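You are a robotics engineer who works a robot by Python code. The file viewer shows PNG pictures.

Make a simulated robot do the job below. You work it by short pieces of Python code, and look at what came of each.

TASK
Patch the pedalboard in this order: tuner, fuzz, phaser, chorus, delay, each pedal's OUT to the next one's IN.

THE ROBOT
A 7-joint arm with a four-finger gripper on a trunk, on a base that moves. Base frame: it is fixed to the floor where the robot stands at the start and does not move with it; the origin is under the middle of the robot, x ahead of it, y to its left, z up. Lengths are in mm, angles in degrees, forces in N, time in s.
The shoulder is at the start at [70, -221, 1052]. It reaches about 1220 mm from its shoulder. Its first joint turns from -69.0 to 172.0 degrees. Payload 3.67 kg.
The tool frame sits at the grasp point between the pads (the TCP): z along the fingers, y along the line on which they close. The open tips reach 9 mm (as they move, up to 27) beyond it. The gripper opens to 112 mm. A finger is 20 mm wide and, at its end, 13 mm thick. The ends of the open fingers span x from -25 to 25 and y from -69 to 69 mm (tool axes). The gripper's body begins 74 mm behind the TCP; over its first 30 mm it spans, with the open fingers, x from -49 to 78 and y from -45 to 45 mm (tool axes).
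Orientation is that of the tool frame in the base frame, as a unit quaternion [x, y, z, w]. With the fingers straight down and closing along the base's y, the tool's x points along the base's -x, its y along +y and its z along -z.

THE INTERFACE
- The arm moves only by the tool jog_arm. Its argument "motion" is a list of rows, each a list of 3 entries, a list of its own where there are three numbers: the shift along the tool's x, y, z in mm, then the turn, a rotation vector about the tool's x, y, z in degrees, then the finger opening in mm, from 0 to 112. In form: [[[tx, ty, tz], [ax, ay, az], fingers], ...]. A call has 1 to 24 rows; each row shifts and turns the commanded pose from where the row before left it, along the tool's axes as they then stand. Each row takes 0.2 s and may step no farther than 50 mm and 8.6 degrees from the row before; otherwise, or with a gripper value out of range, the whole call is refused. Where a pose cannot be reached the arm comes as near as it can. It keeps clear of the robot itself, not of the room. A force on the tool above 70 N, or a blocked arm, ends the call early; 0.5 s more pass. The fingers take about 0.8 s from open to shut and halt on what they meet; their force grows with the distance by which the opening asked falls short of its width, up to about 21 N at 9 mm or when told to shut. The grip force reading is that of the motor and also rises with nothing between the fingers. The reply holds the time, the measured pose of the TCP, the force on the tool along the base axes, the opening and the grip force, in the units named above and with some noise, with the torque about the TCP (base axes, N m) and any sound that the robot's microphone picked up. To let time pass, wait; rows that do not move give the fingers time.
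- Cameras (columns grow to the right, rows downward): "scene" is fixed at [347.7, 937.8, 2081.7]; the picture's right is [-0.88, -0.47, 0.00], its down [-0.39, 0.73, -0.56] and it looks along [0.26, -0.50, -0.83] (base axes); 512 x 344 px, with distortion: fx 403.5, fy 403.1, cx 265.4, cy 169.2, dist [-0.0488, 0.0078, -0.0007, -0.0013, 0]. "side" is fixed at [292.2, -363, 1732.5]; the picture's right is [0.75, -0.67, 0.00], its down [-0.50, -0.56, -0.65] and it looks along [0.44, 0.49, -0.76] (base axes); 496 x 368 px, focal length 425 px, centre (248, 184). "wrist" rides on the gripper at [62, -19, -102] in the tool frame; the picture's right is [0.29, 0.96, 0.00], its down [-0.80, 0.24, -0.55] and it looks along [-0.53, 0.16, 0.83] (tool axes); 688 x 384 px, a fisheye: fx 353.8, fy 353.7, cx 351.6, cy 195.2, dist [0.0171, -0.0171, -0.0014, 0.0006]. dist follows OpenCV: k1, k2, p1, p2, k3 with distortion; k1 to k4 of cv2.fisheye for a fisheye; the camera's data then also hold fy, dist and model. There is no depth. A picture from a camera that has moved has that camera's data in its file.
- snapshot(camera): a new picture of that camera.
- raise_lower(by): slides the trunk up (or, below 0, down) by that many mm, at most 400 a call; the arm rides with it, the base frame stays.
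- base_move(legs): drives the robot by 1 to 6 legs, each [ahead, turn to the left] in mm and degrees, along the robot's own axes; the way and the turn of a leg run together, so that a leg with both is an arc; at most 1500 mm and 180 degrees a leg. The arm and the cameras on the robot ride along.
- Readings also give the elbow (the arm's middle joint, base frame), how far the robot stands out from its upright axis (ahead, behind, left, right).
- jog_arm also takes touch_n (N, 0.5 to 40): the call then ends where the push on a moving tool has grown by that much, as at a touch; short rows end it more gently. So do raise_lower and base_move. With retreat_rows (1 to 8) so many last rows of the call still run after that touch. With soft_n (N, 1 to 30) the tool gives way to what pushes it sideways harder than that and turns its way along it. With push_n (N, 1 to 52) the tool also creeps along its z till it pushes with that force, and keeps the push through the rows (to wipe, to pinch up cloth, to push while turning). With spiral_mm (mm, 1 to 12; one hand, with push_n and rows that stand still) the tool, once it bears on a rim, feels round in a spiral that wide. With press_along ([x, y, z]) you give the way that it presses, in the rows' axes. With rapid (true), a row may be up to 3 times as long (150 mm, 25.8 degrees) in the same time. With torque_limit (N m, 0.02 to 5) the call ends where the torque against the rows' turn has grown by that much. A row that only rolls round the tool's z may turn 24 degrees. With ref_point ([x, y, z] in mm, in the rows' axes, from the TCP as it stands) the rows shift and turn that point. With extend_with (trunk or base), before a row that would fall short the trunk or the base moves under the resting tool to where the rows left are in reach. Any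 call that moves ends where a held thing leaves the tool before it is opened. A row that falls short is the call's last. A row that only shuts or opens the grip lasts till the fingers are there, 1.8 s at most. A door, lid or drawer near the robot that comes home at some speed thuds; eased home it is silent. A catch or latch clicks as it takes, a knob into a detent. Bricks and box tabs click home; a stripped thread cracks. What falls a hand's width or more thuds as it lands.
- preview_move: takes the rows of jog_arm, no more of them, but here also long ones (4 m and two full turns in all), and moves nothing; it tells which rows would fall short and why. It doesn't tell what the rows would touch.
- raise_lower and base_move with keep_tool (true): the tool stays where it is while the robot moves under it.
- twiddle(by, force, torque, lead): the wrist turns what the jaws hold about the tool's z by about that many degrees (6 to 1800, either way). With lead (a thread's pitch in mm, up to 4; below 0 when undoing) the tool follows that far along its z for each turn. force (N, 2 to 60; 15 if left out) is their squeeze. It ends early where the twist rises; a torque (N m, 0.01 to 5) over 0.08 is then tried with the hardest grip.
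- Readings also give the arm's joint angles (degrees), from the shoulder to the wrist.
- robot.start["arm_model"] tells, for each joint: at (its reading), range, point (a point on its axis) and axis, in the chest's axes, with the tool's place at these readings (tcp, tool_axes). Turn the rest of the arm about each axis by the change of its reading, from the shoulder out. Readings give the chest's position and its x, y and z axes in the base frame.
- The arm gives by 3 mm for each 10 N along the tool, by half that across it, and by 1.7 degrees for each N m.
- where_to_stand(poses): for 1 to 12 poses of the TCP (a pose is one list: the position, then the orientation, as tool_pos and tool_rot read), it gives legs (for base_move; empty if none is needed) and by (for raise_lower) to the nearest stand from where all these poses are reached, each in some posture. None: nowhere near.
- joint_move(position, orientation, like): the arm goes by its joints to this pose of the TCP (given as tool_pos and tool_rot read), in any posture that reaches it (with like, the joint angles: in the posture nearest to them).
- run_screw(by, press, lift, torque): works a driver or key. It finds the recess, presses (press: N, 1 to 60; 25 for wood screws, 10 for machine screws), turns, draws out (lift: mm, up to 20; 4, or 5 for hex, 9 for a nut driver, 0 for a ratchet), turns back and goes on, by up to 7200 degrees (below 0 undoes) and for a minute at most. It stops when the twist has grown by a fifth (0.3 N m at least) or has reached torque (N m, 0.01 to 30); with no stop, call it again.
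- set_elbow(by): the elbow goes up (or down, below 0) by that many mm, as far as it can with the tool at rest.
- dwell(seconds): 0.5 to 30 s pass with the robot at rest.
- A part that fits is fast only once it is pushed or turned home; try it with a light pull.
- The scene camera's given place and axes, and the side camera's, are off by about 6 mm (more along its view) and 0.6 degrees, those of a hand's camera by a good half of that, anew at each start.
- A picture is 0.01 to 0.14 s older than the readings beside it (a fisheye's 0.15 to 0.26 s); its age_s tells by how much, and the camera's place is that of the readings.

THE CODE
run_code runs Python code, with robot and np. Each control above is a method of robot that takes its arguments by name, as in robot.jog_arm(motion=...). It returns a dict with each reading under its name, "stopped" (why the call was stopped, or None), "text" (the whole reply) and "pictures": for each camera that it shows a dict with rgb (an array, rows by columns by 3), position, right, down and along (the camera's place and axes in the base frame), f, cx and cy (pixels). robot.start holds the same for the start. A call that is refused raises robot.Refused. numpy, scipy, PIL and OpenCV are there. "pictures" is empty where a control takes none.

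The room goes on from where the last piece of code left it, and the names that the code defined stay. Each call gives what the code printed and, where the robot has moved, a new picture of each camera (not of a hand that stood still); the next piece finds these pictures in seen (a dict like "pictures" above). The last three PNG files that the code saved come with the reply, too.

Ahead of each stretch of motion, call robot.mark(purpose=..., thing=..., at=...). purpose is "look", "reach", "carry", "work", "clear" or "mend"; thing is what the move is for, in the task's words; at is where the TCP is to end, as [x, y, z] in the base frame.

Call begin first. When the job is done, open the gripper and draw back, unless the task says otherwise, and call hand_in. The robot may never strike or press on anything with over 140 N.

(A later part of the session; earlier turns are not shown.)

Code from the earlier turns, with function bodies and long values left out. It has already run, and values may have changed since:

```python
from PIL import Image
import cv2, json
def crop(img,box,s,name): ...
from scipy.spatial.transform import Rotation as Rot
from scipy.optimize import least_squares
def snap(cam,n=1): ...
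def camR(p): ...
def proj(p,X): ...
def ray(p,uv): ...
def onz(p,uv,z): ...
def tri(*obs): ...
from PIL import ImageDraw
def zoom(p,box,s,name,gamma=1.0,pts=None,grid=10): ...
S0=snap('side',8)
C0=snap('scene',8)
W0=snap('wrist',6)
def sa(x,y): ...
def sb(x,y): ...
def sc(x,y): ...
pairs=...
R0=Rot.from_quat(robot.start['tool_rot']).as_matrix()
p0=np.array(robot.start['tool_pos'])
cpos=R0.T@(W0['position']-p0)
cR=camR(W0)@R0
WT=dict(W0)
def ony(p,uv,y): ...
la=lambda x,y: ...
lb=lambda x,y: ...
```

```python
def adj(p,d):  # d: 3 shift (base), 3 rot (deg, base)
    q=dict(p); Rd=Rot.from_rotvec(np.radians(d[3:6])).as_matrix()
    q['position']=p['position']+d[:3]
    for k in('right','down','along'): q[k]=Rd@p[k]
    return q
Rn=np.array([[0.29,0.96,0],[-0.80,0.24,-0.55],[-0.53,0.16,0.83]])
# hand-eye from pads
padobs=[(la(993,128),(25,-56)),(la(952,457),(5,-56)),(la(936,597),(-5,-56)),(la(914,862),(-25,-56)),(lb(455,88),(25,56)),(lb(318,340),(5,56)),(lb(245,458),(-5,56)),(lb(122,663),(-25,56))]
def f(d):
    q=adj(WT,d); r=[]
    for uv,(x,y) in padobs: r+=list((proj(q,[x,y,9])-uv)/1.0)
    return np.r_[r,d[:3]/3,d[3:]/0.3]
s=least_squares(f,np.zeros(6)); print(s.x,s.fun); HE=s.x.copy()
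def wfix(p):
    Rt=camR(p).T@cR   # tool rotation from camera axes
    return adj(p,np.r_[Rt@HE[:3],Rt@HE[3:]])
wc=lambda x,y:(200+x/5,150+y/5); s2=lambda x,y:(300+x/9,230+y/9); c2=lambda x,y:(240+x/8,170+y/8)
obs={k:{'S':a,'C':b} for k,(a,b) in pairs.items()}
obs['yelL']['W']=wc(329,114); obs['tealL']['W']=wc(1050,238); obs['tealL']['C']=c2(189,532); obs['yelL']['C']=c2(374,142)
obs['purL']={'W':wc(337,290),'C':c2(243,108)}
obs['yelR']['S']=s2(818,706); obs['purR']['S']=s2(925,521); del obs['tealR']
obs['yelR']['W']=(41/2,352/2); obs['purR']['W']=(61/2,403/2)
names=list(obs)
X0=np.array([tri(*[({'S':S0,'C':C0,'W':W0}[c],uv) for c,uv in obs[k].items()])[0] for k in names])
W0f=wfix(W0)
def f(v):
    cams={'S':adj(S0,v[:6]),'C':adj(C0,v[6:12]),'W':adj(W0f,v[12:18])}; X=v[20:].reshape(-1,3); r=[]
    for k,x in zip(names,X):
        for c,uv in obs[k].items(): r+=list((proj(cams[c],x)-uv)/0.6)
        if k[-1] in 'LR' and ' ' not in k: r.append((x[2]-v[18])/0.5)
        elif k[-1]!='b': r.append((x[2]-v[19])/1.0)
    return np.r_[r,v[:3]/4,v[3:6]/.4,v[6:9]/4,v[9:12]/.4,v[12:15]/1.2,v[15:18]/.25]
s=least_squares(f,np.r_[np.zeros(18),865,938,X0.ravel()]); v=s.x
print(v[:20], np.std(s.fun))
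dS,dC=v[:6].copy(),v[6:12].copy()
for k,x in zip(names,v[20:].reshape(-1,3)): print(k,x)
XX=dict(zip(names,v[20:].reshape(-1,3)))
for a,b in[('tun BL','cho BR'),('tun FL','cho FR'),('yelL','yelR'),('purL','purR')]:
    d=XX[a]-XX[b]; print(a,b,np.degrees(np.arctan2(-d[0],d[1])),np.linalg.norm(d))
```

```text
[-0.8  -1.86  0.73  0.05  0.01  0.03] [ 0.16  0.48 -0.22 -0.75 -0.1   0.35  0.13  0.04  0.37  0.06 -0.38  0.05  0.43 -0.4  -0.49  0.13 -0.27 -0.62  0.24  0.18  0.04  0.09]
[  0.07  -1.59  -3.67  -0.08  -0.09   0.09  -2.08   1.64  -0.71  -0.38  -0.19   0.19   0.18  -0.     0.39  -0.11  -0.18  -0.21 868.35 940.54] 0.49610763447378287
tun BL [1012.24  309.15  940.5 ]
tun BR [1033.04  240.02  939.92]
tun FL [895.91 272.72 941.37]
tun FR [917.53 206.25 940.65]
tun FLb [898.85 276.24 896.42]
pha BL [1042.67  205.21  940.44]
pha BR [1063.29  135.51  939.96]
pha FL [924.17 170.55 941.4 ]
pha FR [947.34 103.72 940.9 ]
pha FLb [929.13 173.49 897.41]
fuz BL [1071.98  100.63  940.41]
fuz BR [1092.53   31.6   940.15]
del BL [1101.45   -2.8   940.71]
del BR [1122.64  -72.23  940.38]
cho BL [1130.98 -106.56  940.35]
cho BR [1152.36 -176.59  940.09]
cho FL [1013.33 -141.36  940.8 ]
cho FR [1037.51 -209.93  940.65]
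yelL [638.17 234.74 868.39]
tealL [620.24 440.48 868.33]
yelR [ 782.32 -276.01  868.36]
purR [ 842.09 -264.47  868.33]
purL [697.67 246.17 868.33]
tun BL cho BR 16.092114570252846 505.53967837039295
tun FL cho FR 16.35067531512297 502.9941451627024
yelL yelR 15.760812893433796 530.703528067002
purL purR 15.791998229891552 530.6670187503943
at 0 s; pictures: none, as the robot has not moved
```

```python
PHI=np.radians(15.9); en=np.array([np.cos(PHI),np.sin(PHI),0]); et=np.array([-np.sin(PHI),np.cos(PHI),0]); ez=np.array([0,0,1.])
def B(n,t,z): return en*n+et*t+ez*z
def T(X): X=np.array(X,float); return np.array([X@en,X@et,X@ez]).T
def fix(p,name): return {'side':lambda:adj(p,dS),'scene':lambda:adj(p,dC),'wrist':lambda:wfix(p)}[name]()
def ortho(p,z,name,nr=(620,1120),tr=(-560,560),s=1.3,gamma=0.7,pts=None):
    n=np.arange(nr[1],nr[0],-1/s); t=np.arange(tr[1],tr[0],-1/s); TT,NN=np.meshgrid(t,n)
    X=NN[...,None]*en+TT[...,None]*et+z*ez
    uv=proj(p,X.reshape(-1,3)).reshape(*TT.shape,2).astype(np.float32)
    a=p['raw'] if 'raw' in p else p['rgb'].astype(float)
    o=cv2.remap((np.clip(a/255,0,1)**gamma*255).astype(np.float32),uv[...,0],uv[...,1],cv2.INTER_CUBIC)
    im=Image.fromarray(np.clip(o,0,255).astype(np.uint8)); d=ImageDraw.Draw(im)
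    g=50 if s<3 else 10
    for x in range(int(np.ceil(tr[0]/g)*g),int(tr[1]),g):
        u=(tr[1]-x)*s; d.line([(u,0),(u,6)],fill=(255,255,0)); d.text((u+2,6),str(x),fill=(255,255,0))
    for y in range(int(np.ceil(nr[0]/g)*g),int(nr[1]),g):
        u=(nr[1]-y)*s; d.line([(0,u),(6,u)],fill=(255,255,0)); d.text((8,u-4),str(y),fill=(255,255,0))
    if pts is not None:
        for q in np.atleast_2d(pts):
            X_,Y_=(tr[1]-q[1])*s,(nr[1]-q[0])*s
            d.line([(X_-4,Y_),(X_+4,Y_)],fill=(255,0,255)); d.line([(X_,Y_-4),(X_,Y_+4)],fill=(255,0,255))
    im.save(name)
for k in XX: print(k,T(XX[k]))
Sf=fix(S0,'side'); Cf=fix(C0,'scene')
ortho(Cf,866,'a.png'); ortho(Sf,866,'b.png')
def onn(p,uv,n):
    d=ray(p,uv); return p['position']+d*(n-p['position']@en)/(d@en)
jpx={'tunIN':(132,260),'tunOUT':(203,290),'phaIN':(338,347),'phaOUT':(413,380),'fuzIN':(557,441),'fuzOUT':(638,477),'delIN':(793,543),'delOUT':(878,581),'choIN':(1045,652),'choOUT':(1138,693)}
J={k:T(onn(Sf,sa(*u),937.0)) for k,u in jpx.items()}
for k in J: print(k,J[k])
Wf=adj(W0f,v[12:18])
for nm,pp in [('yel',[(241,112),(269,113),(389,114),(490,114)]),('pur',[(255,290),(283,290),(391,289),(489,286)]),('teal',[(960,238),(994,238),(1107,238),(1200,238)])]:
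    print(nm,[T(onz(Wf,wc(*u),868.3)) for u in pp])
print([T(onz(Wf,wc(*u),868.3)) for u in [(329,89),(329,139),(1050,213),(1050,262),(1150,229),(1150,248)]])
```

```text
tun BL [1058.2    20.01  940.5 ]
tun BR [1059.28  -52.17  939.92]
tun FL [936.35  16.84 941.37]
tun FR [938.93 -53.01 940.65]
tun FLb [940.14  19.42 896.42]
pha BL [1059.    -88.29  940.44]
pha BR [1059.73 -160.97  939.96]
pha FL [935.54 -89.16 941.4 ]
pha FR [ 939.51 -159.78  940.9 ]
pha FLb [941.11 -87.69 897.41]
fuz BL [1058.54 -196.9   940.41]
fuz BR [1059.39 -268.92  940.15]
del BL [1058.55 -304.44  940.71]
del BR [1059.9  -377.03  940.38]
cho BL [1058.52 -412.33  940.35]
cho BR [1059.9  -485.53  940.09]
cho FL [ 935.84 -413.57  940.8 ]
cho FR [ 940.3  -486.14  940.65]
yelL [678.07  50.93 868.39]
tealL [717.18 253.71 868.33]
yelR [ 676.78 -479.77  868.36]
purR [ 737.42 -485.05  868.33]
purL [738.42  45.62 868.33]
tunIN [937.     1.1  916.33]
tunOUT [937.   -36.95 916.73]
phaIN [ 937.   -106.93  917.49]
phaOUT [ 937.   -144.64  917.1 ]
fuzIN [ 937.   -214.47  917.76]
fuzOUT [ 937.   -252.6   917.15]
delIN [ 937.   -322.78  917.64]
delOUT [ 937.   -360.18  916.9 ]
choIN [ 937.   -430.59  917.47]
choOUT [ 937.   -468.62  917.  ]
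yel [array([677.29,  25.09, 868.3 ]), array([677.62,  33.27, 868.3 ]), array([677.91,  67.8 , 868.3 ]), array([677.8 ,  96.17, 868.3 ])]
pur [array([738.83,  19.95, 868.3 ]), array([738.65,  28.75, 868.3 ]), array([737.64,  62.05, 868.3 ]), array([736.03,  91.57, 868.3 ])]
teal [array([717.3, 227.8, 868.3]), array([717.18, 237.61, 868.3 ]), array([716.79, 270.6 , 868.3 ]), array([716.47, 298.33, 868.3 ])]
[array([669.96,  51.59, 868.3 ]), array([686.05,  49.68, 868.3 ]), array([708.39, 252.99, 868.3 ]), array([725.39, 254.75, 868.3 ]), array([713.51, 282.92, 868.3 ]), array([720.15, 283.82, 868.3 ])]
at 0 s; pictures: a.png, b.png
```

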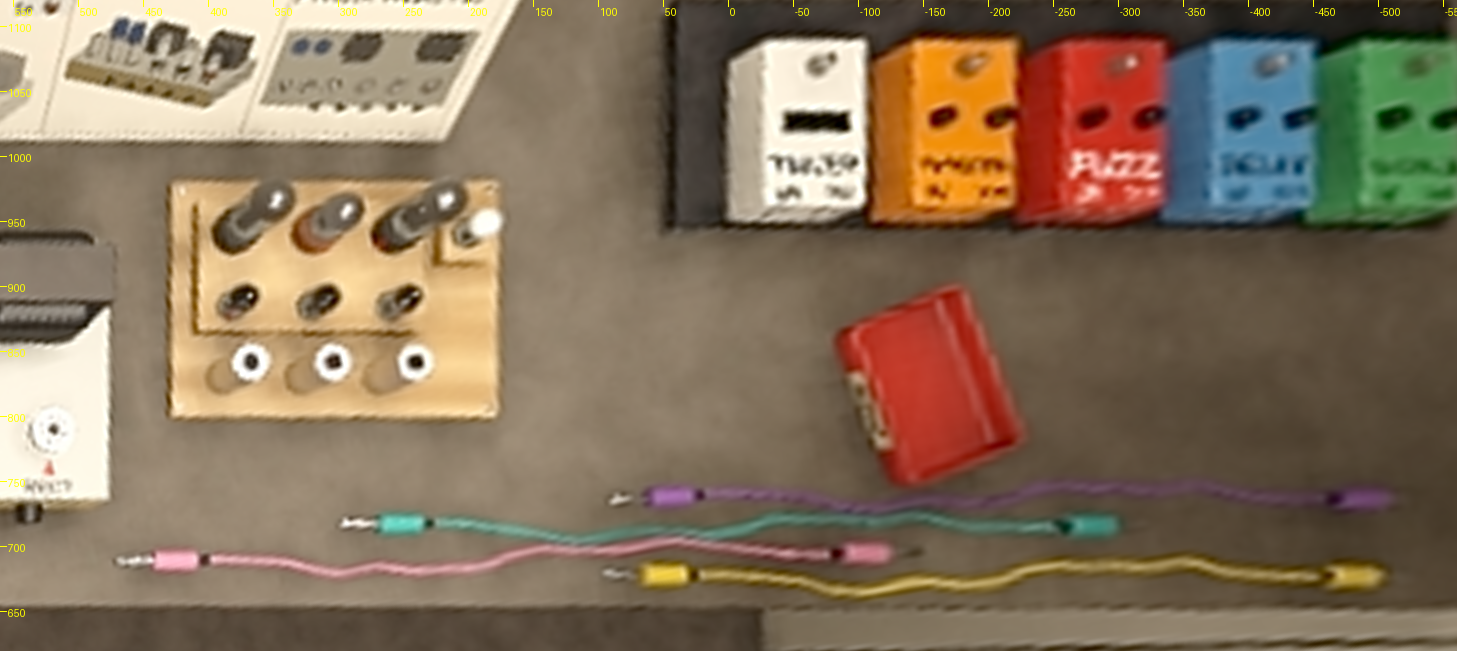

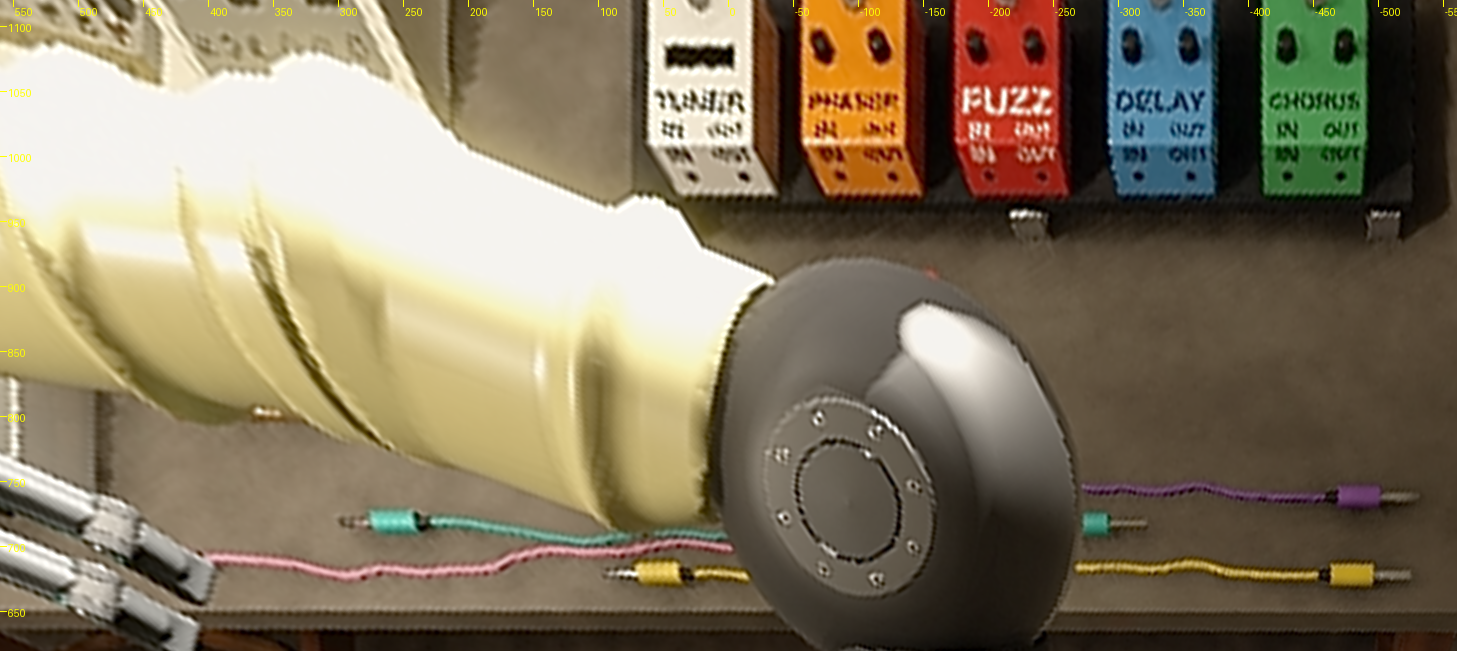

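```python
def Rtool(psi):
    a=PHI+np.radians(psi); x=-np.array([np.cos(a),np.sin(a),0]); z=np.array([0,0,-1.]); return np.c_[x,np.cross(z,x),z]
def pose(r): return np.array(r['tool_pos'],float),Rot.from_quat(r['tool_rot']).as_matrix()
def psi_of(R): d=-R[:,0]; return np.degrees(np.arctan2(d@et,d@en))
def torows(p,R,poses,ops):
    rows=[]
    for (q,Q),o in zip(poses,ops):
        rows.append([[round(float(a),3) for a in R.T@(q-p)],[round(float(a),3) for a in np.degrees(Rot.from_matrix(R.T@Q).as_rotvec())],round(float(o),1)]); p,R=q,Q
    return rows
last=robot.start
def show(r):
    p,R=pose(r); tilt=np.degrees(np.arcsin([R[:,2]@en,R[:,2]@et]))
    print('t',r['t'],'ntz',T(p),'psi %.2f'%psi_of(R),'tilt',tilt,'F(ntz)',T(r['contact_force']),'tq',T(r['ft_torque']),'open',r['opening'],'gf',r['gripper_force'],'stop',r['stopped'])
    extra=[l for l in r['text'].split('\n') if l.split(':')[0] not in('t','tool_pos','tool_rot','contact_force','ft_torque','opening','gripper_force','elbow','robot x, y, heading','stands out','chest axes','trunk travel left (down, up)')]
    print('   ',' | '.join(extra))
p,R=pose(last)
seq=[(738,34,888,90),(905,-37,936,0),(737,-473,888,-90),(905,-214,936,0),(717,-266,888,-90),(905,-253,936,0),(717,242,888,90),(905,-107,936,0),(697,413,888,90),(905,-145,936,0),(697,-93,888,-90),(905,-431,936,0)]
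for part in (seq[:6],[seq[6],seq[7],seq[8],seq[9]],[(677,-468,888,-90),(905,-469,936,0),(678,39,888,90),(905,-323,936,0)]):
    ps=[(B(*w[:3]),Rtool(w[3])) for w in part]
    try: print(robot.preview_move(motion=torows(p,R,ps,[26]*len(ps)))['text'])
    except robot.Refused as e: print('refused',e)
```

```text
would fall short: row 1, 2 (row 1: joint 7 at its end (1 is at the shoulder); short by 92.0 mm and 25.0 degrees; another posture of the arm reaches the last pose; with extend_with the robot looks for a place from which the rows are in reach)
would fall short: row 1, 2, 3, 4 (row 1: joint 7 at its end (1 is at the shoulder); short by 74.0 mm and 21.0 degrees; another posture of the arm reaches the last pose; with extend_with the robot looks for a place from which the rows are in reach)
would fall short: row 3, 4 (row 3: joint 7 at its end (1 is at the shoulder); short by 383.0 mm and 63.0 degrees; another posture of the arm reaches the last pose; with extend_with the robot looks for a place from which the rows are in reach)
at 0 s; pictures: scene, wrist, side
```

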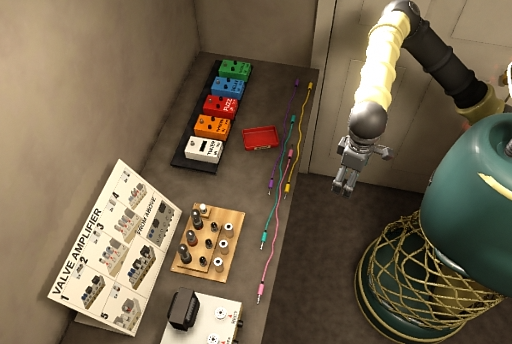

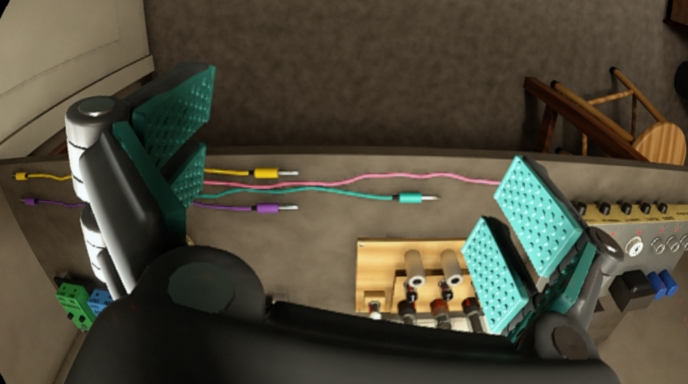

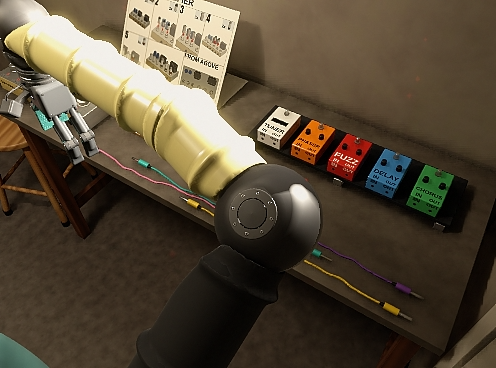

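```python
AM=robot.start['arm_model']; q0=np.array(AM['at']); AX=np.array(AM['axis']); AX/=np.linalg.norm(AX,axis=1)[:,None]; PT=np.array(AM['point']); RG=np.array(AM['range'])
TA=np.array(AM['tool_axes']).T
def fk(q,chest=np.array([0.5,-0.9,1052.9])):
    R=np.eye(3); t=np.zeros(3); pts=[]
    for i in range(7):
        pts.append(R@PT[i]+t+chest)
        Ri=Rot.from_rotvec(AX[i]*np.radians(q[i]-q0[i])).as_matrix()
        t=t+R@(PT[i]-Ri@PT[i]); R=R@Ri
    return R@np.array(AM['tcp'])+t+chest,R@TA,np.array(pts)
def ik(p,R,qs,w=0.02,chest=np.array([0.5,-0.9,1052.9]),bounds=True):
    def f(q):
        a,A,_=fk(q,chest); return np.r_[a-p,Rot.from_matrix(A@R.T).as_rotvec()*300,w*(q-qs)]
    s=least_squares(f,np.clip(qs,RG[:,0]+1,RG[:,1]-1),bounds=(RG[:,0],RG[:,1])) if bounds else least_squares(f,qs)
    return s.x,np.linalg.norm(s.fun[:6])
qf=q0.copy(); qf[4]-=180; qf[5]*=-1; qf[6]+=180
print(fk(qf)[0])
allseq=seq+[(677,-468,888,-90),(905,-469,936,0),(678,39,888,90),(905,-323,936,0)]
for name,qs in(('flip',qf),('same',q0)):
    q=qs.copy(); print(name)
    for w in allseq:
        q,e=ik(B(*w[:3]),Rtool(w[3]),q,bounds=(name=='flip')); print(w,np.round(q),round(e,1),T(fk(q)[2][3]).round())
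```

```text
[ 431.44  300.51 1183.49]
flip
(738, 34, 888, 90) [100.   5.  83.  86. -79. -85. -26.] 0.0 [ 498. -382. 1143.]
(905, -37, 936, 0) [103.  -3.  79.  54. -73. -89.  39.] 0.0 [ 511. -313. 1159.]
(737, -473, 888, -90) [109.  42.  67.  88. -75. -81. 116.] 0.0 [ 294. -650. 1176.]
(905, -214, 936, 0) [103.  11.  77.  60. -74. -88.  31.] 0.0 [ 476. -432. 1164.]
(717, -266, 888, -90) [114.  30.  64.  98. -71. -75. 135.] 0.0 [ 364. -572. 1226.]
(905, -253, 936, 0) [105.  13.  74.  60. -71. -87.  28.] 0.0 [ 466. -449. 1174.]
(717, 242, 888, 90) [102. -16.  83.  71. -76. -84. -20.] 0.0 [ 517. -194. 1151.]
(905, -107, 936, 0) [105.   3.  75.  57. -70. -86.  36.] 0.0 [ 497. -362. 1175.]
(697, 413, 888, 90) [ 96. -23.  90.  69. -84. -81. -14.] 74.8 [ 515. -132. 1105.]
(905, -145, 936, 0) [100.   7.  85.  58. -79. -91.  36.] 0.0 [ 495. -396. 1139.]
(697, -93, 888, -90) [107.  18.  75.  99. -75. -79. 151.] 0.0 [ 438. -490. 1192.]
(905, -431, 936, 0) [101.  22.  79.  54. -77. -91.  15.] 0.0 [ 432. -520. 1144.]
(677, -468, 888, -90) [108.  48.  71.  98. -79. -84. 121.] 0.0 [ 249. -683. 1156.]
(905, -469, 936, 0) [101.  23.  78.  51. -78. -91.  11.] 0.0 [ 428. -528. 1141.]
(678, 39, 888, 90) [100.   7.  85.  96. -81. -86. -19.] 0.0 [ 492. -404. 1139.]
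(905, -323, 936, 0) [101.  18.  81.  58. -78. -91.  24.] 0.0 [ 453. -487. 1145.]
same
(738, 34, 888, 90) [ 100.    5.   83.   86.  101.   85. -206.] 0.0 [ 498. -382. 1143.]
(905, -37, 936, 0) [ 103.   -3.   79.   54.  107.   89. -141.] 0.0 [ 511. -313. 1159.]
(737, -473, 888, -90) [109.  42.  67.  88. 105.  81. -64.] 0.0 [ 294. -650. 1176.]
(905, -214, 936, 0) [ 103.   11.   77.   60.  106.   88. -149.] 0.0 [ 476. -432. 1164.]
(717, -266, 888, -90) [113.  30.  64.  98. 109.  75. -45.] 0.0 [ 364. -572. 1225.]
(905, -253, 936, 0) [ 105.   13.   74.   60.  109.   87. -152.] 0.0 [ 466. -449. 1174.]
(717, 242, 888, 90) [ 102.  -16.   83.   71.  104.   84. -200.] 0.0 [ 517. -194. 1151.]
(905, -107, 936, 0) [ 105.    3.   75.   57.  110.   86. -144.] 0.0 [ 497. -362. 1175.]
(697, 413, 888, 90) [ 102.  -37.   83.   47.  107.   86. -204.] 0.0 [ 473.  -13. 1130.]
(905, -145, 936, 0) [ 106.    5.   72.   58.  112.   85. -146.] 0.0 [ 488. -384. 1186.]
(697, -93, 888, -90) [128.   7.  48.  99. 130.  56. -42.] 0.0 [ 403. -383. 1357.]
(905, -431, 936, 0) [ 111.   18.   55.   54.  123.   81. -169.] 0.0 [ 431. -491. 1213.]
(677, -468, 888, -90) [139.  21.  16.  98. 144.  50. -82.] 0.0 [ 292. -501. 1397.]
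(905, -469, 936, 0) [ 116.   14.   37.   51.  140.   76. -178.] 0.0 [ 432. -462. 1249.]
(678, 39, 888, 90) [ 122.    1.   60.   96.  123.   62. -208.] 0.0 [ 447. -331. 1314.]
(905, -323, 936, 0) [ 116.   10.   45.   58.  135.   75. -164.] 0.0 [ 446. -424. 1260.]
at 0 s; pictures: none, as the robot has not moved
```

```python
for zt in (960,1000,1060):
    qt,e=ik(B(738,25,zt),Rtool(90),np.array([108,2,80,88,-72,-85,-24.]))
    print(zt,qt.round(),e)
    for s_ in np.linspace(0,1,9):
        a,A,pts=fk(q0+(qt-q0)*s_); L0,L1=p0,B(738,25,zt); u=np.clip((a-L0)@(L1-L0)/((L1-L0)@(L1-L0)),0,1)
        print('  ',T(a).round(),T(A[:,2]),round(np.linalg.norm(a-L0-u*(L1-L0))))
```

```text
960 [108.   5.  81.  85. -71. -85. -28.] 0.0005609941755838182
   [ 497.  171. 1184.] [ 0.  0. -1.] 2
   [ 624.  226. 1196.] [ 0.41  0.32 -0.86] 128
   [ 712.  266. 1251.] [ 0.65  0.57 -0.5 ] 237
   [ 738.  294. 1306.] [ 0.62  0.77 -0.15] 296
   [ 713.  311. 1314.] [0.36 0.93 0.01] 289
   [ 674.  306. 1255.] [ 0.05  0.99 -0.12] 233
   [ 660.  259. 1145.] [-0.14  0.87 -0.48] 162
   [ 686.  161. 1030.] [-0.13  0.52 -0.84] 91
   [738.  25. 960.] [ 0. -0. -1.] 0
1000 [110.   5.  83.  84. -69. -88. -29.] 0.0008728867120483411
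   [ 497.  171. 1184.] [ 0.  0. -1.] 2
   [ 623.  228. 1201.] [ 0.41  0.32 -0.85] 128
   [ 710.  269. 1262.] [ 0.65  0.58 -0.49] 238
   [ 733.  297. 1323.] [ 0.61  0.78 -0.13] 300
   [ 706.  314. 1337.] [0.35 0.94 0.03] 296
   [ 667.  307. 1281.] [ 0.03  0.99 -0.11] 239
   [ 655.  260. 1174.] [-0.15  0.87 -0.47] 163
   [ 684.  162. 1064.] [-0.13  0.52 -0.84] 89
   [ 738.   25. 1000.] [ 0. -0. -1.] 0
1060 [113.   5.  86.  81. -67. -91. -30.] 0.0014958827364031514
   [ 497.  171. 1184.] [ 0.  0. -1.] 2
   [ 622.  232. 1208.] [ 0.41  0.34 -0.85] 128
   [ 707.  274. 1279.] [ 0.65  0.6  -0.47] 241
   [ 727.  302. 1350.] [ 0.6  0.8 -0.1] 309
   [ 697.  317. 1370.] [0.32 0.95 0.06] 310
   [ 658.  309. 1320.] [ 0.01  1.   -0.09] 253
   [ 649.  261. 1219.] [-0.16  0.87 -0.46] 169
   [ 682.  163. 1116.] [-0.13  0.52 -0.84] 89
   [ 738.   25. 1060.] [ 0.  0. -1.] 0
at 0 s; pictures: none, as the robot has not moved
```

```python
tgt=B(738,28,975); Rt=Rtool(91.5)
qt,e=ik(tgt,Rt,np.array([108,2,80,88,-72,-85,-24.]))
robot.mark(purpose='reach',thing='purple patch lead, left plug',at=[float(a) for a in B(738,34,888).round()])
try:
    last=robot.joint_move(position=[float(a) for a in tgt],orientation=[float(a) for a in Rot.from_matrix(Rt).as_quat()],like=[float(a) for a in qt]); show(last)
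except robot.Refused as e: print('refused',e)
```

```text
t 6.5 ntz [738.35  28.83 974.1 ] psi 91.76 tilt [ 0.16 -0.02] F(ntz) [-0.3  -0.33 -0.3 ] tq [-0.02 -0.    0.01] open 111.8 gf 0.0 stop None
    joint angles: [112.2, 4.6, 78.1, 84.6, -66.9, -82.7, -31.3] | chest position: [-0.3, 0.2, 1052.7]
at 6 s; pictures: scene, wrist, side
```

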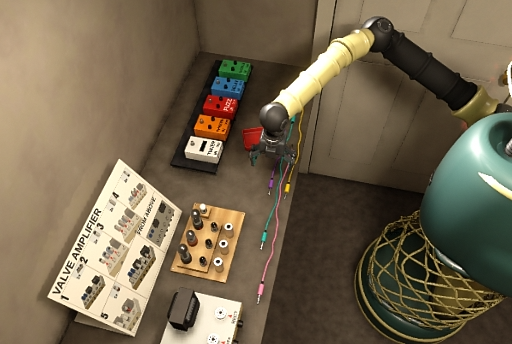

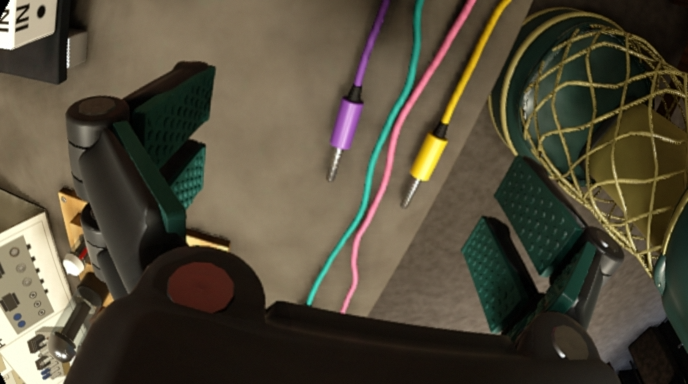

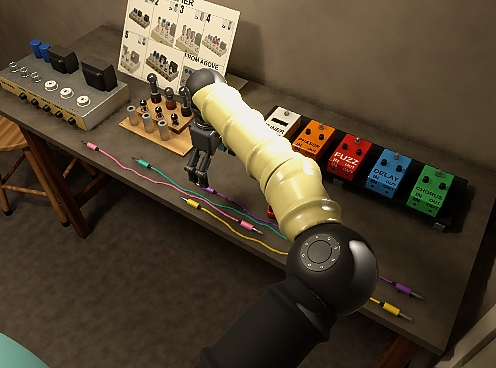

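```python
W1=snap('wrist',4); S1=snap('side',4); r1=last
p1,R1=pose(last)
print('cam in tool',R1.T@(W1['position']-p1)); print(np.array2string(camR(W1)@R1,precision=4))
zoom(W1,(300,60,480,220),7,'a.png',0.8)
W1f=wfix(W1)
ortho(W1f,868,'b.png',nr=(650,780),tr=(-10,120),s=8)
print('age',seen['wrist']['age_s'], np.abs(seen['wrist']['rgb'].astype(float)-W1['raw']).mean())
```

```text
cam in tool [  62.36  -18.34 -103.32]
[[ 0.2859  0.9583 -0.0006]
 [-0.7966  0.2374 -0.556 ]
 [-0.5327  0.1593  0.8311]]
age 0.226 0.9321960922359496
at 6 s; pictures: a.png, b.png
```

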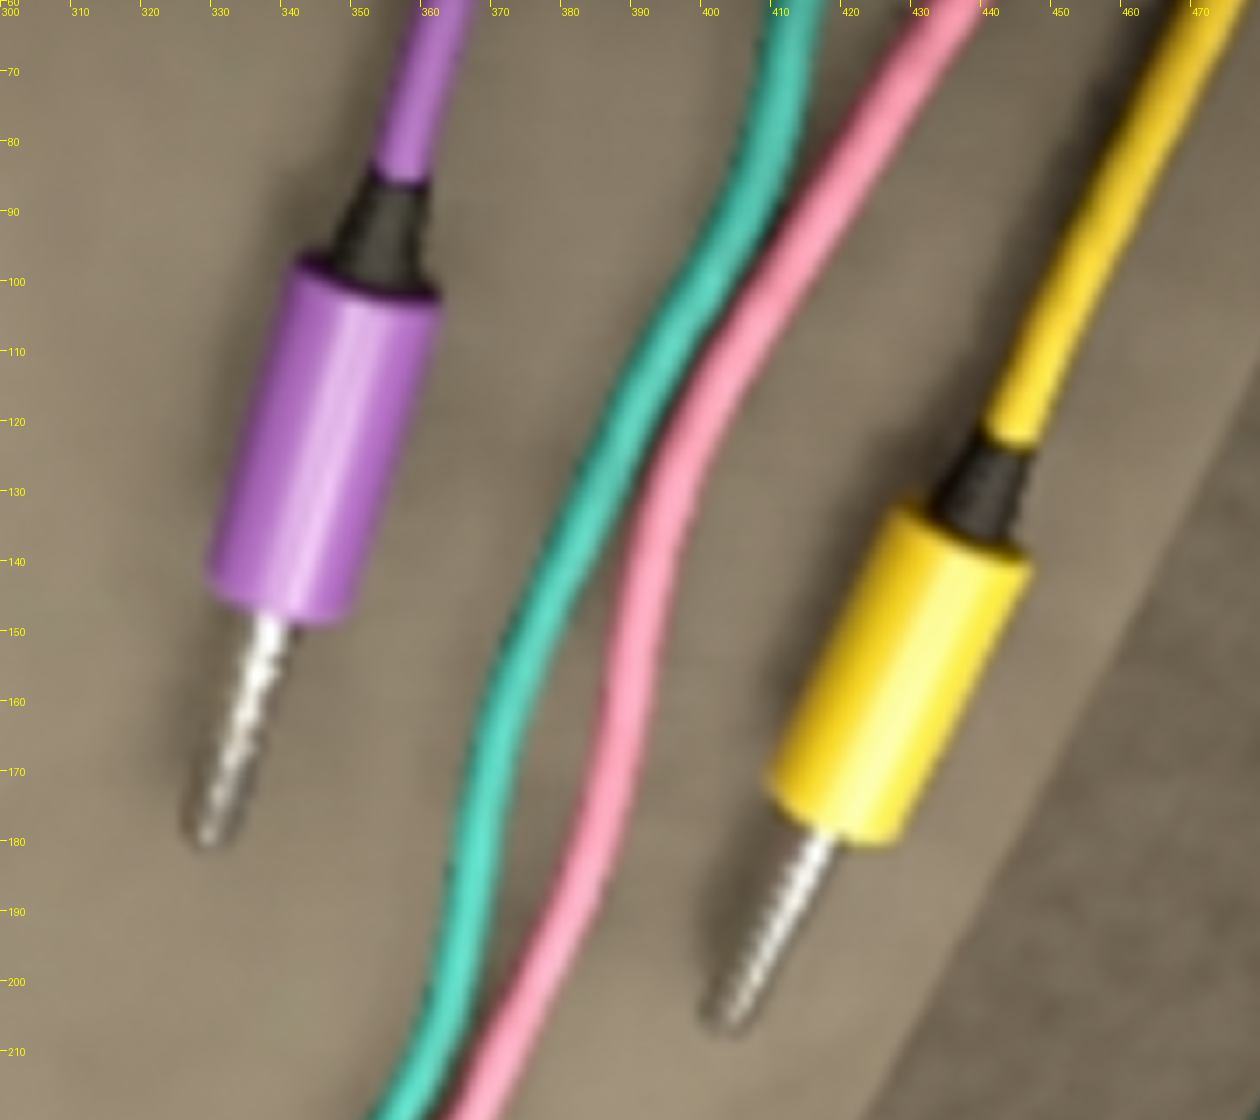

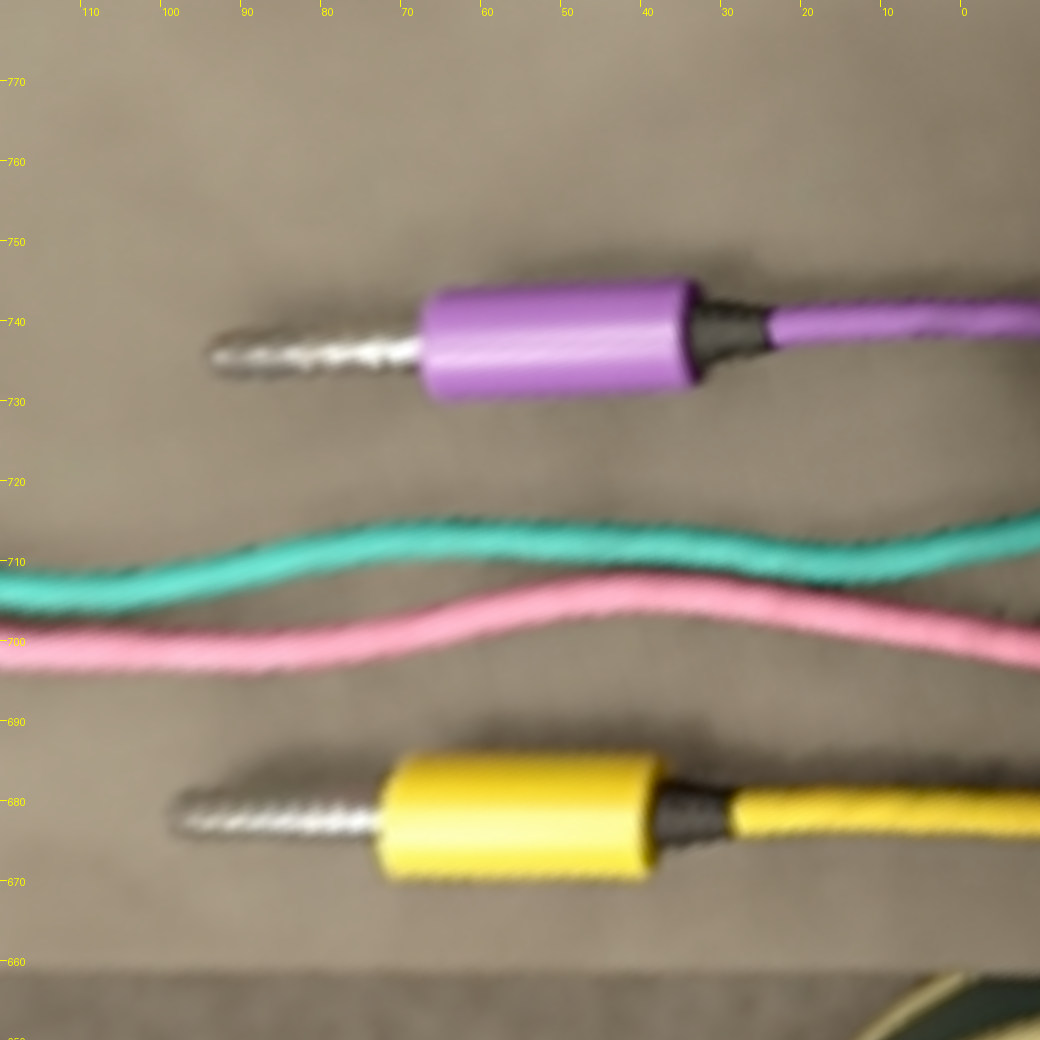

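```python
zoom(W1,(0,0,110,100),9,'a.png',0.6)
zoom(S1,(70,120,290,250),6,'b.png',0.7)
wa=lambda x,y:(300+x/7,60+y/7)
W0f=wfix(W0)
for n,a,b in [('pur cable',wc(255,290),wa(401,172)),('pur mid',wc(337,290),wa(326,440)),('pur tip',wc(489,286),wa(207,846)),('yel cable',wc(241,112),wa(1010,436)),('yel mid',wc(329,114),wa(900,675)),('yel tip',wc(490,114),wa(722,1030))]:
    X,e=tri((W0f,a),(W1f,b)); X2,e2=tri((Wf,a),(W1f,b)); print(n,T(X),e,T(X2),e2)
```

```text
pur cable [738.42  22.83 866.99] [0.6, 0.6] [738.39  21.51 870.09] [1.2, 1.2]
pur mid [736.94  48.59 868.2 ] [0.5, 0.5] [736.98  47.03 871.17] [1.0, 1.0]
pur tip [734.97  94.04 867.29] [0.1, 0.1] [735.13  92.14 870.03] [0.4, 0.4]
yel cable [677.19  27.66 866.58] [0.7, 0.7] [677.72  26.43 868.87] [1.4, 1.4]
yel mid [677.19  53.56 867.75] [0.8, 0.8] [677.78  52.16 870.  ] [1.3, 1.3]
yel tip [677.26  98.55 866.93] [0.4, 0.4] [677.92  96.87 869.09] [0.8, 0.8]
at 6 s; pictures: a.png, b.png
```

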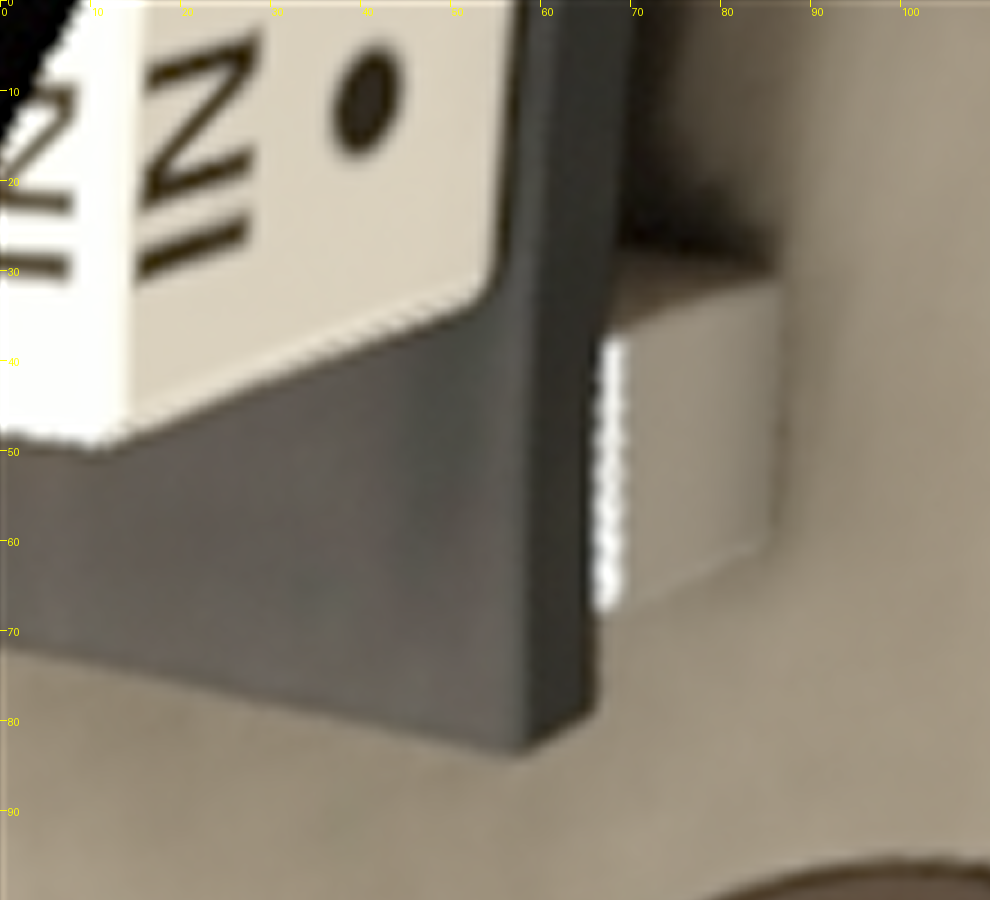

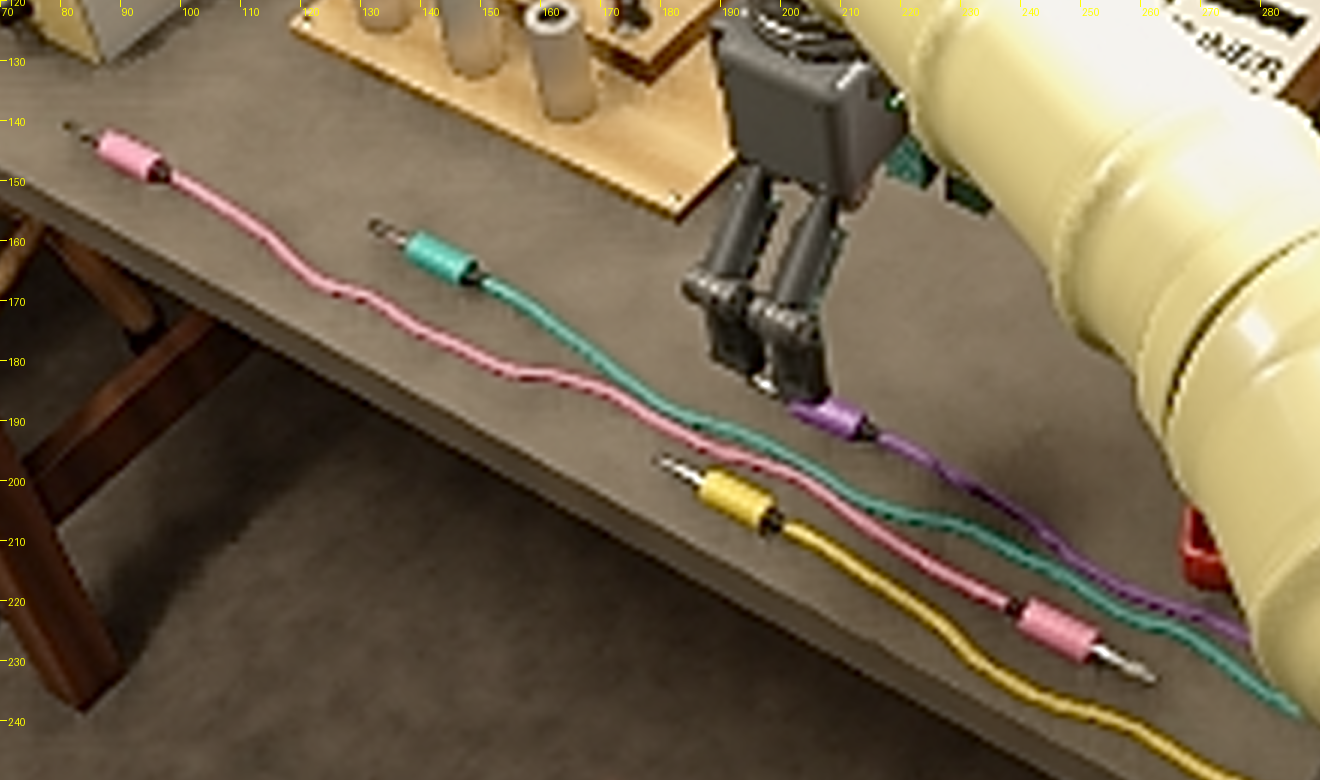

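```python
print('cam in cmd',Rt.T@(W1['position']-tgt)); print(np.array2string(camR(W1)@Rt,precision=4))
cmd=[tgt.copy(),Rt.copy(),112.]
from scipy.interpolate import CubicSpline, PchipInterpolator
def plan(wps,vmax=40,wmax=8.0,minrows=1,bez=True,ease=(1,1)):
    # wps: list of (n,t,z,psi); Bezier control points from the commanded pose
    s0=np.r_[T(cmd[0]),psi_of(cmd[1])]; P=np.array([s0]+[list(w) for w in wps],float)
    u=np.linspace(0,1,400)
    if bez:
        from scipy.interpolate import BSpline
        k=min(3,len(P)-1); kn=np.r_[[0]*k,np.linspace(0,1,len(P)-k+1),[1]*k]; C=BSpline(kn,P,k)(u)
    else:
        C=np.array([np.interp(u,np.linspace(0,1,len(P)),P[:,i]) for i in range(4)]).T
    d=np.diff(C,axis=0); c=np.r_[0,np.cumsum(np.maximum(np.linalg.norm(d[:,:3],axis=1)/vmax,np.abs(d[:,3])/wmax)+1e-9)]
    for N in range(max(minrows,1),200):
        i=np.arange(N); w=np.ones(N)
        if ease[0]: w=np.minimum(w,(i+1)/2.6)
        if ease[1]: w=np.minimum(w,(N-i)/3.2)
        if w.sum()>=c[-1]: break
    sN=np.cumsum(w)/w.sum()*c[-1]
    return np.array([np.interp(sN,c,C[:,i]) for i in range(4)]).T
LOG=[]
def run(path,ops=None,extra=(),**kw):
    global last
    poses=[(B(*w[:3]),Rtool(w[3])) for w in path]
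    if ops is None: ops=cmd[2]
    ops=list(ops) if np.ndim(ops) else [ops]*len(poses)
    rows=torows(cmd[0],cmd[1],poses,ops)
    assert len(rows)<=24,len(rows)
    last=robot.jog_arm(motion=rows,**kw)
    if last['stopped'] or kw.get('push_n') or kw.get('soft_n'):
        cmd[0]=np.array(last['tool_pos'],float); cmd[1]=poses[-1][1]
    else: cmd[0],cmd[1]=poses[-1]
    cmd[2]=ops[-1]; LOG.append(last); show(last); print('    cmd',T(cmd[0]),round(psi_of(cmd[1]),2),len(rows),'rows')
    return last
path=plan([(738.5,37,935,92.5),(738.5,37,908,92.5)],vmax=16)
print(path)
run(path,22)
```

```text
cam in cmd [  61.41  -18.7  -102.5 ]
[[ 0.2902  0.957   0.002 ]
 [-0.7957  0.2425 -0.555 ]
 [-0.5316  0.1594  0.8318]]
[[738.06  29.11 969.94  91.62]
 [738.18  31.19 959.79  91.85]
 [738.31  33.53 946.53  92.11]
 [738.41  35.39 933.19  92.32]
 [738.48  36.56 920.62  92.45]
 [738.5   36.95 912.21  92.49]
 [738.5   37.   908.    92.5 ]]
t 8.2 ntz [737.61  37.56 907.2 ] psi 92.40 tilt [0. 0.] F(ntz) [-0.6   0.07  0.5 ] tq [ 0.02 -0.01  0.01] open 21.9 gf 0.1 stop None
    joint angles: [108.8, 3.5, 75.5, 85.7, -69.9, -78.9, -30.4] | joints allow a turn about the tool's z of: [230.0, -140.0] | chest position: [-0.3, -0.3, 1051.0]
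    cmd [738.5  37.  908. ] 92.5 7 rows
at 8 s; pictures: scene, wrist, side
```

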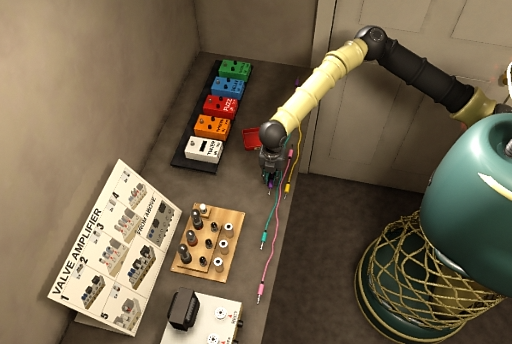

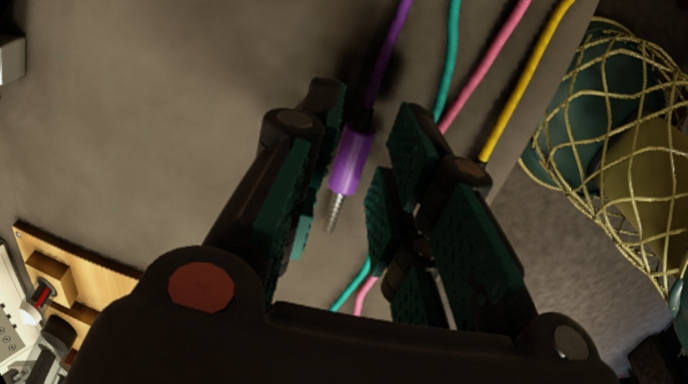

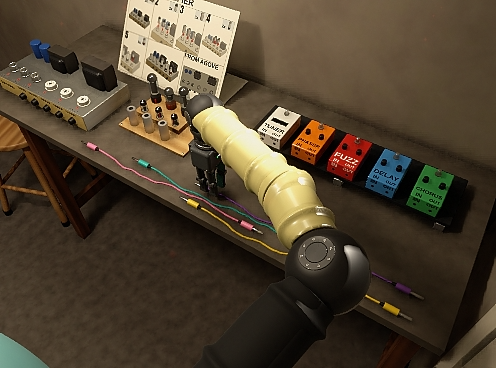

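```python
W2=snap('wrist',6); r2=last; W2f=wfix(W2)
def toolpose(W):   # tool pose from the camera's (quieter) data
    Rt=camR(W).T@cR; return W['position']-Rt@cpos,Rt
pp,RR=toolpose(W2); print(T(pp),psi_of(RR)); pp1,RR1=toolpose(W1); print(T(pp1),psi_of(RR1))
WTf=adj(WT,HE)
pts=[proj(WTf,[x,y,z]) for x in(25,5,-5,-25) for y in(-11,11) for z in(26,)]
zoom(W2,(280,60,460,280),5.5,'a.png',0.5,pts=pts)
ortho(W2f,867.5,'b.png',nr=(690,780),tr=(-10,110),s=8,gamma=0.5)
```

```text
[738.58  36.69 907.13] 92.34468928897032
[738.99  28.07 974.01] 91.53551695655337
at 8 s; pictures: a.png, b.png
```

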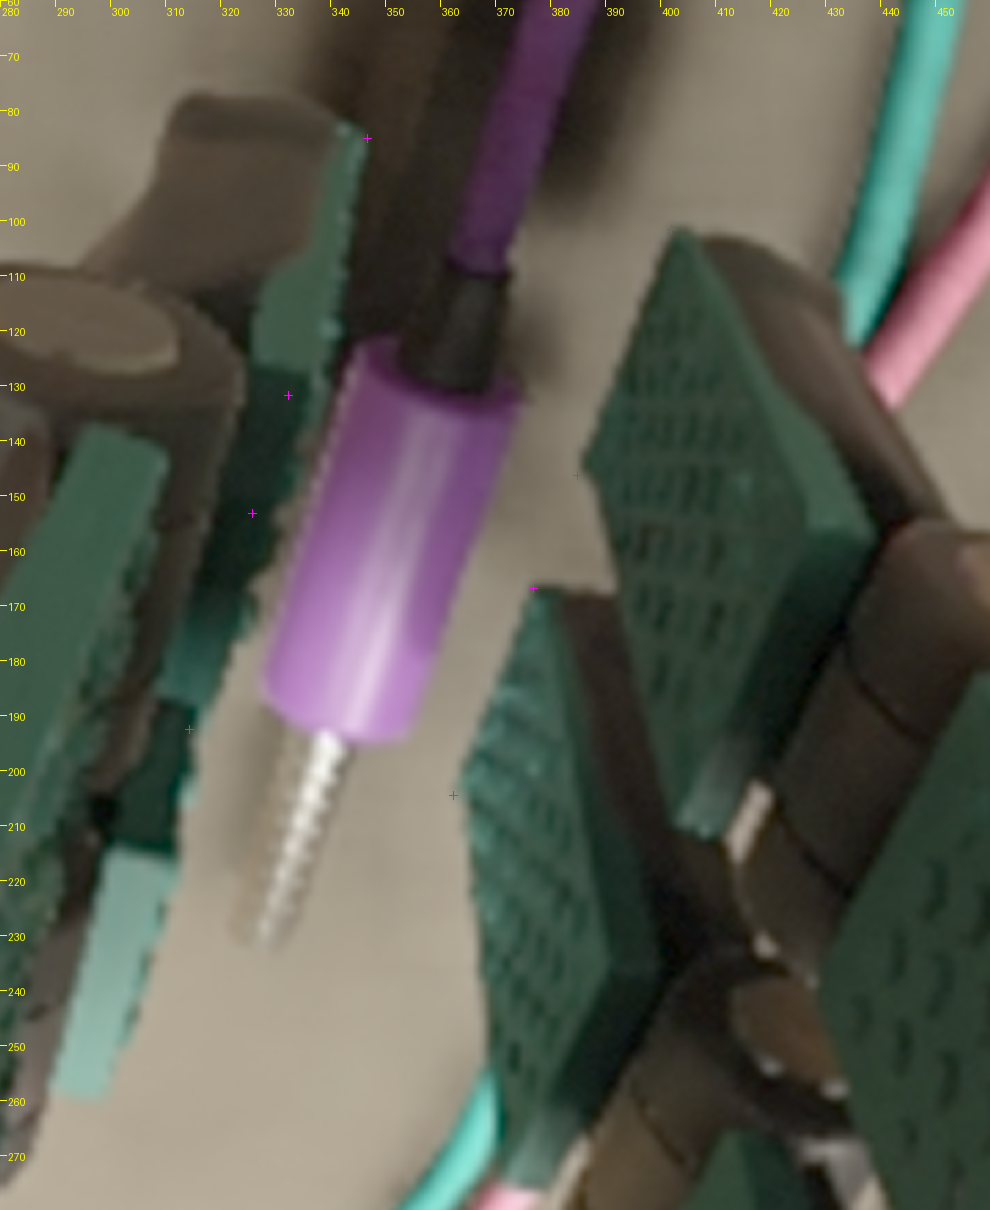

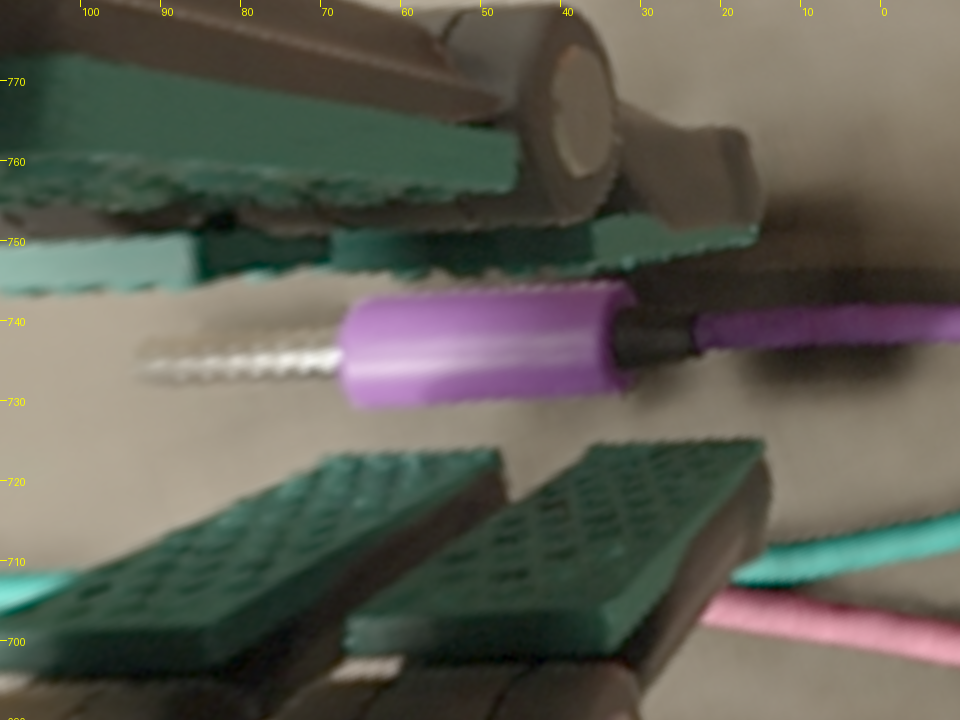

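```python
r=run([(738,36.3,900,92.5),(737.5,36,893,92.5),(737.5,36,890,92.5),(737.5,36,888.6,92.5)],22,touch_n=4)
if not r['stopped']:
    r=run([(737.5,36,888.6,92.5)],0)
```

```text
t 9.6 ntz [738.64  36.44 888.5 ] psi 92.40 tilt [ 0.07 -0.09] F(ntz) [ 1.06 -0.3   0.1 ] tq [ 0.04 -0.02  0.  ] open 21.9 gf 0.0 stop None
    joint angles: [108.1, 3.3, 74.2, 86.1, -70.5, -77.4, -30.2] | joints allow a turn about the tool's z of: [230.0, -140.0] | chest position: [-0.2, -0.2, 1051.0]
    cmd [737.5  36.  888.6] 92.5 4 rows
t 10.2 ntz [737.02  34.4  888.5 ] psi 92.40 tilt [0. 0.] F(ntz) [ 0.25  0.14 -0.2 ] tq [-0.03  0.01  0.02] open 14.5 gf 20.5 stop None
    mean force: [-0.35, -0.32, 0.08] | joint angles: [108.1, 3.4, 74.2, 86.3, -70.5, -77.3, -30.1] | joints allow a turn about the tool's z of: [230.0, -140.0] | chest position: [-0.1, -0.2, 1051.0]
    cmd [737.5  36.  888.6] 92.5 1 rows
at 10 s; pictures: scene, wrist, side
```

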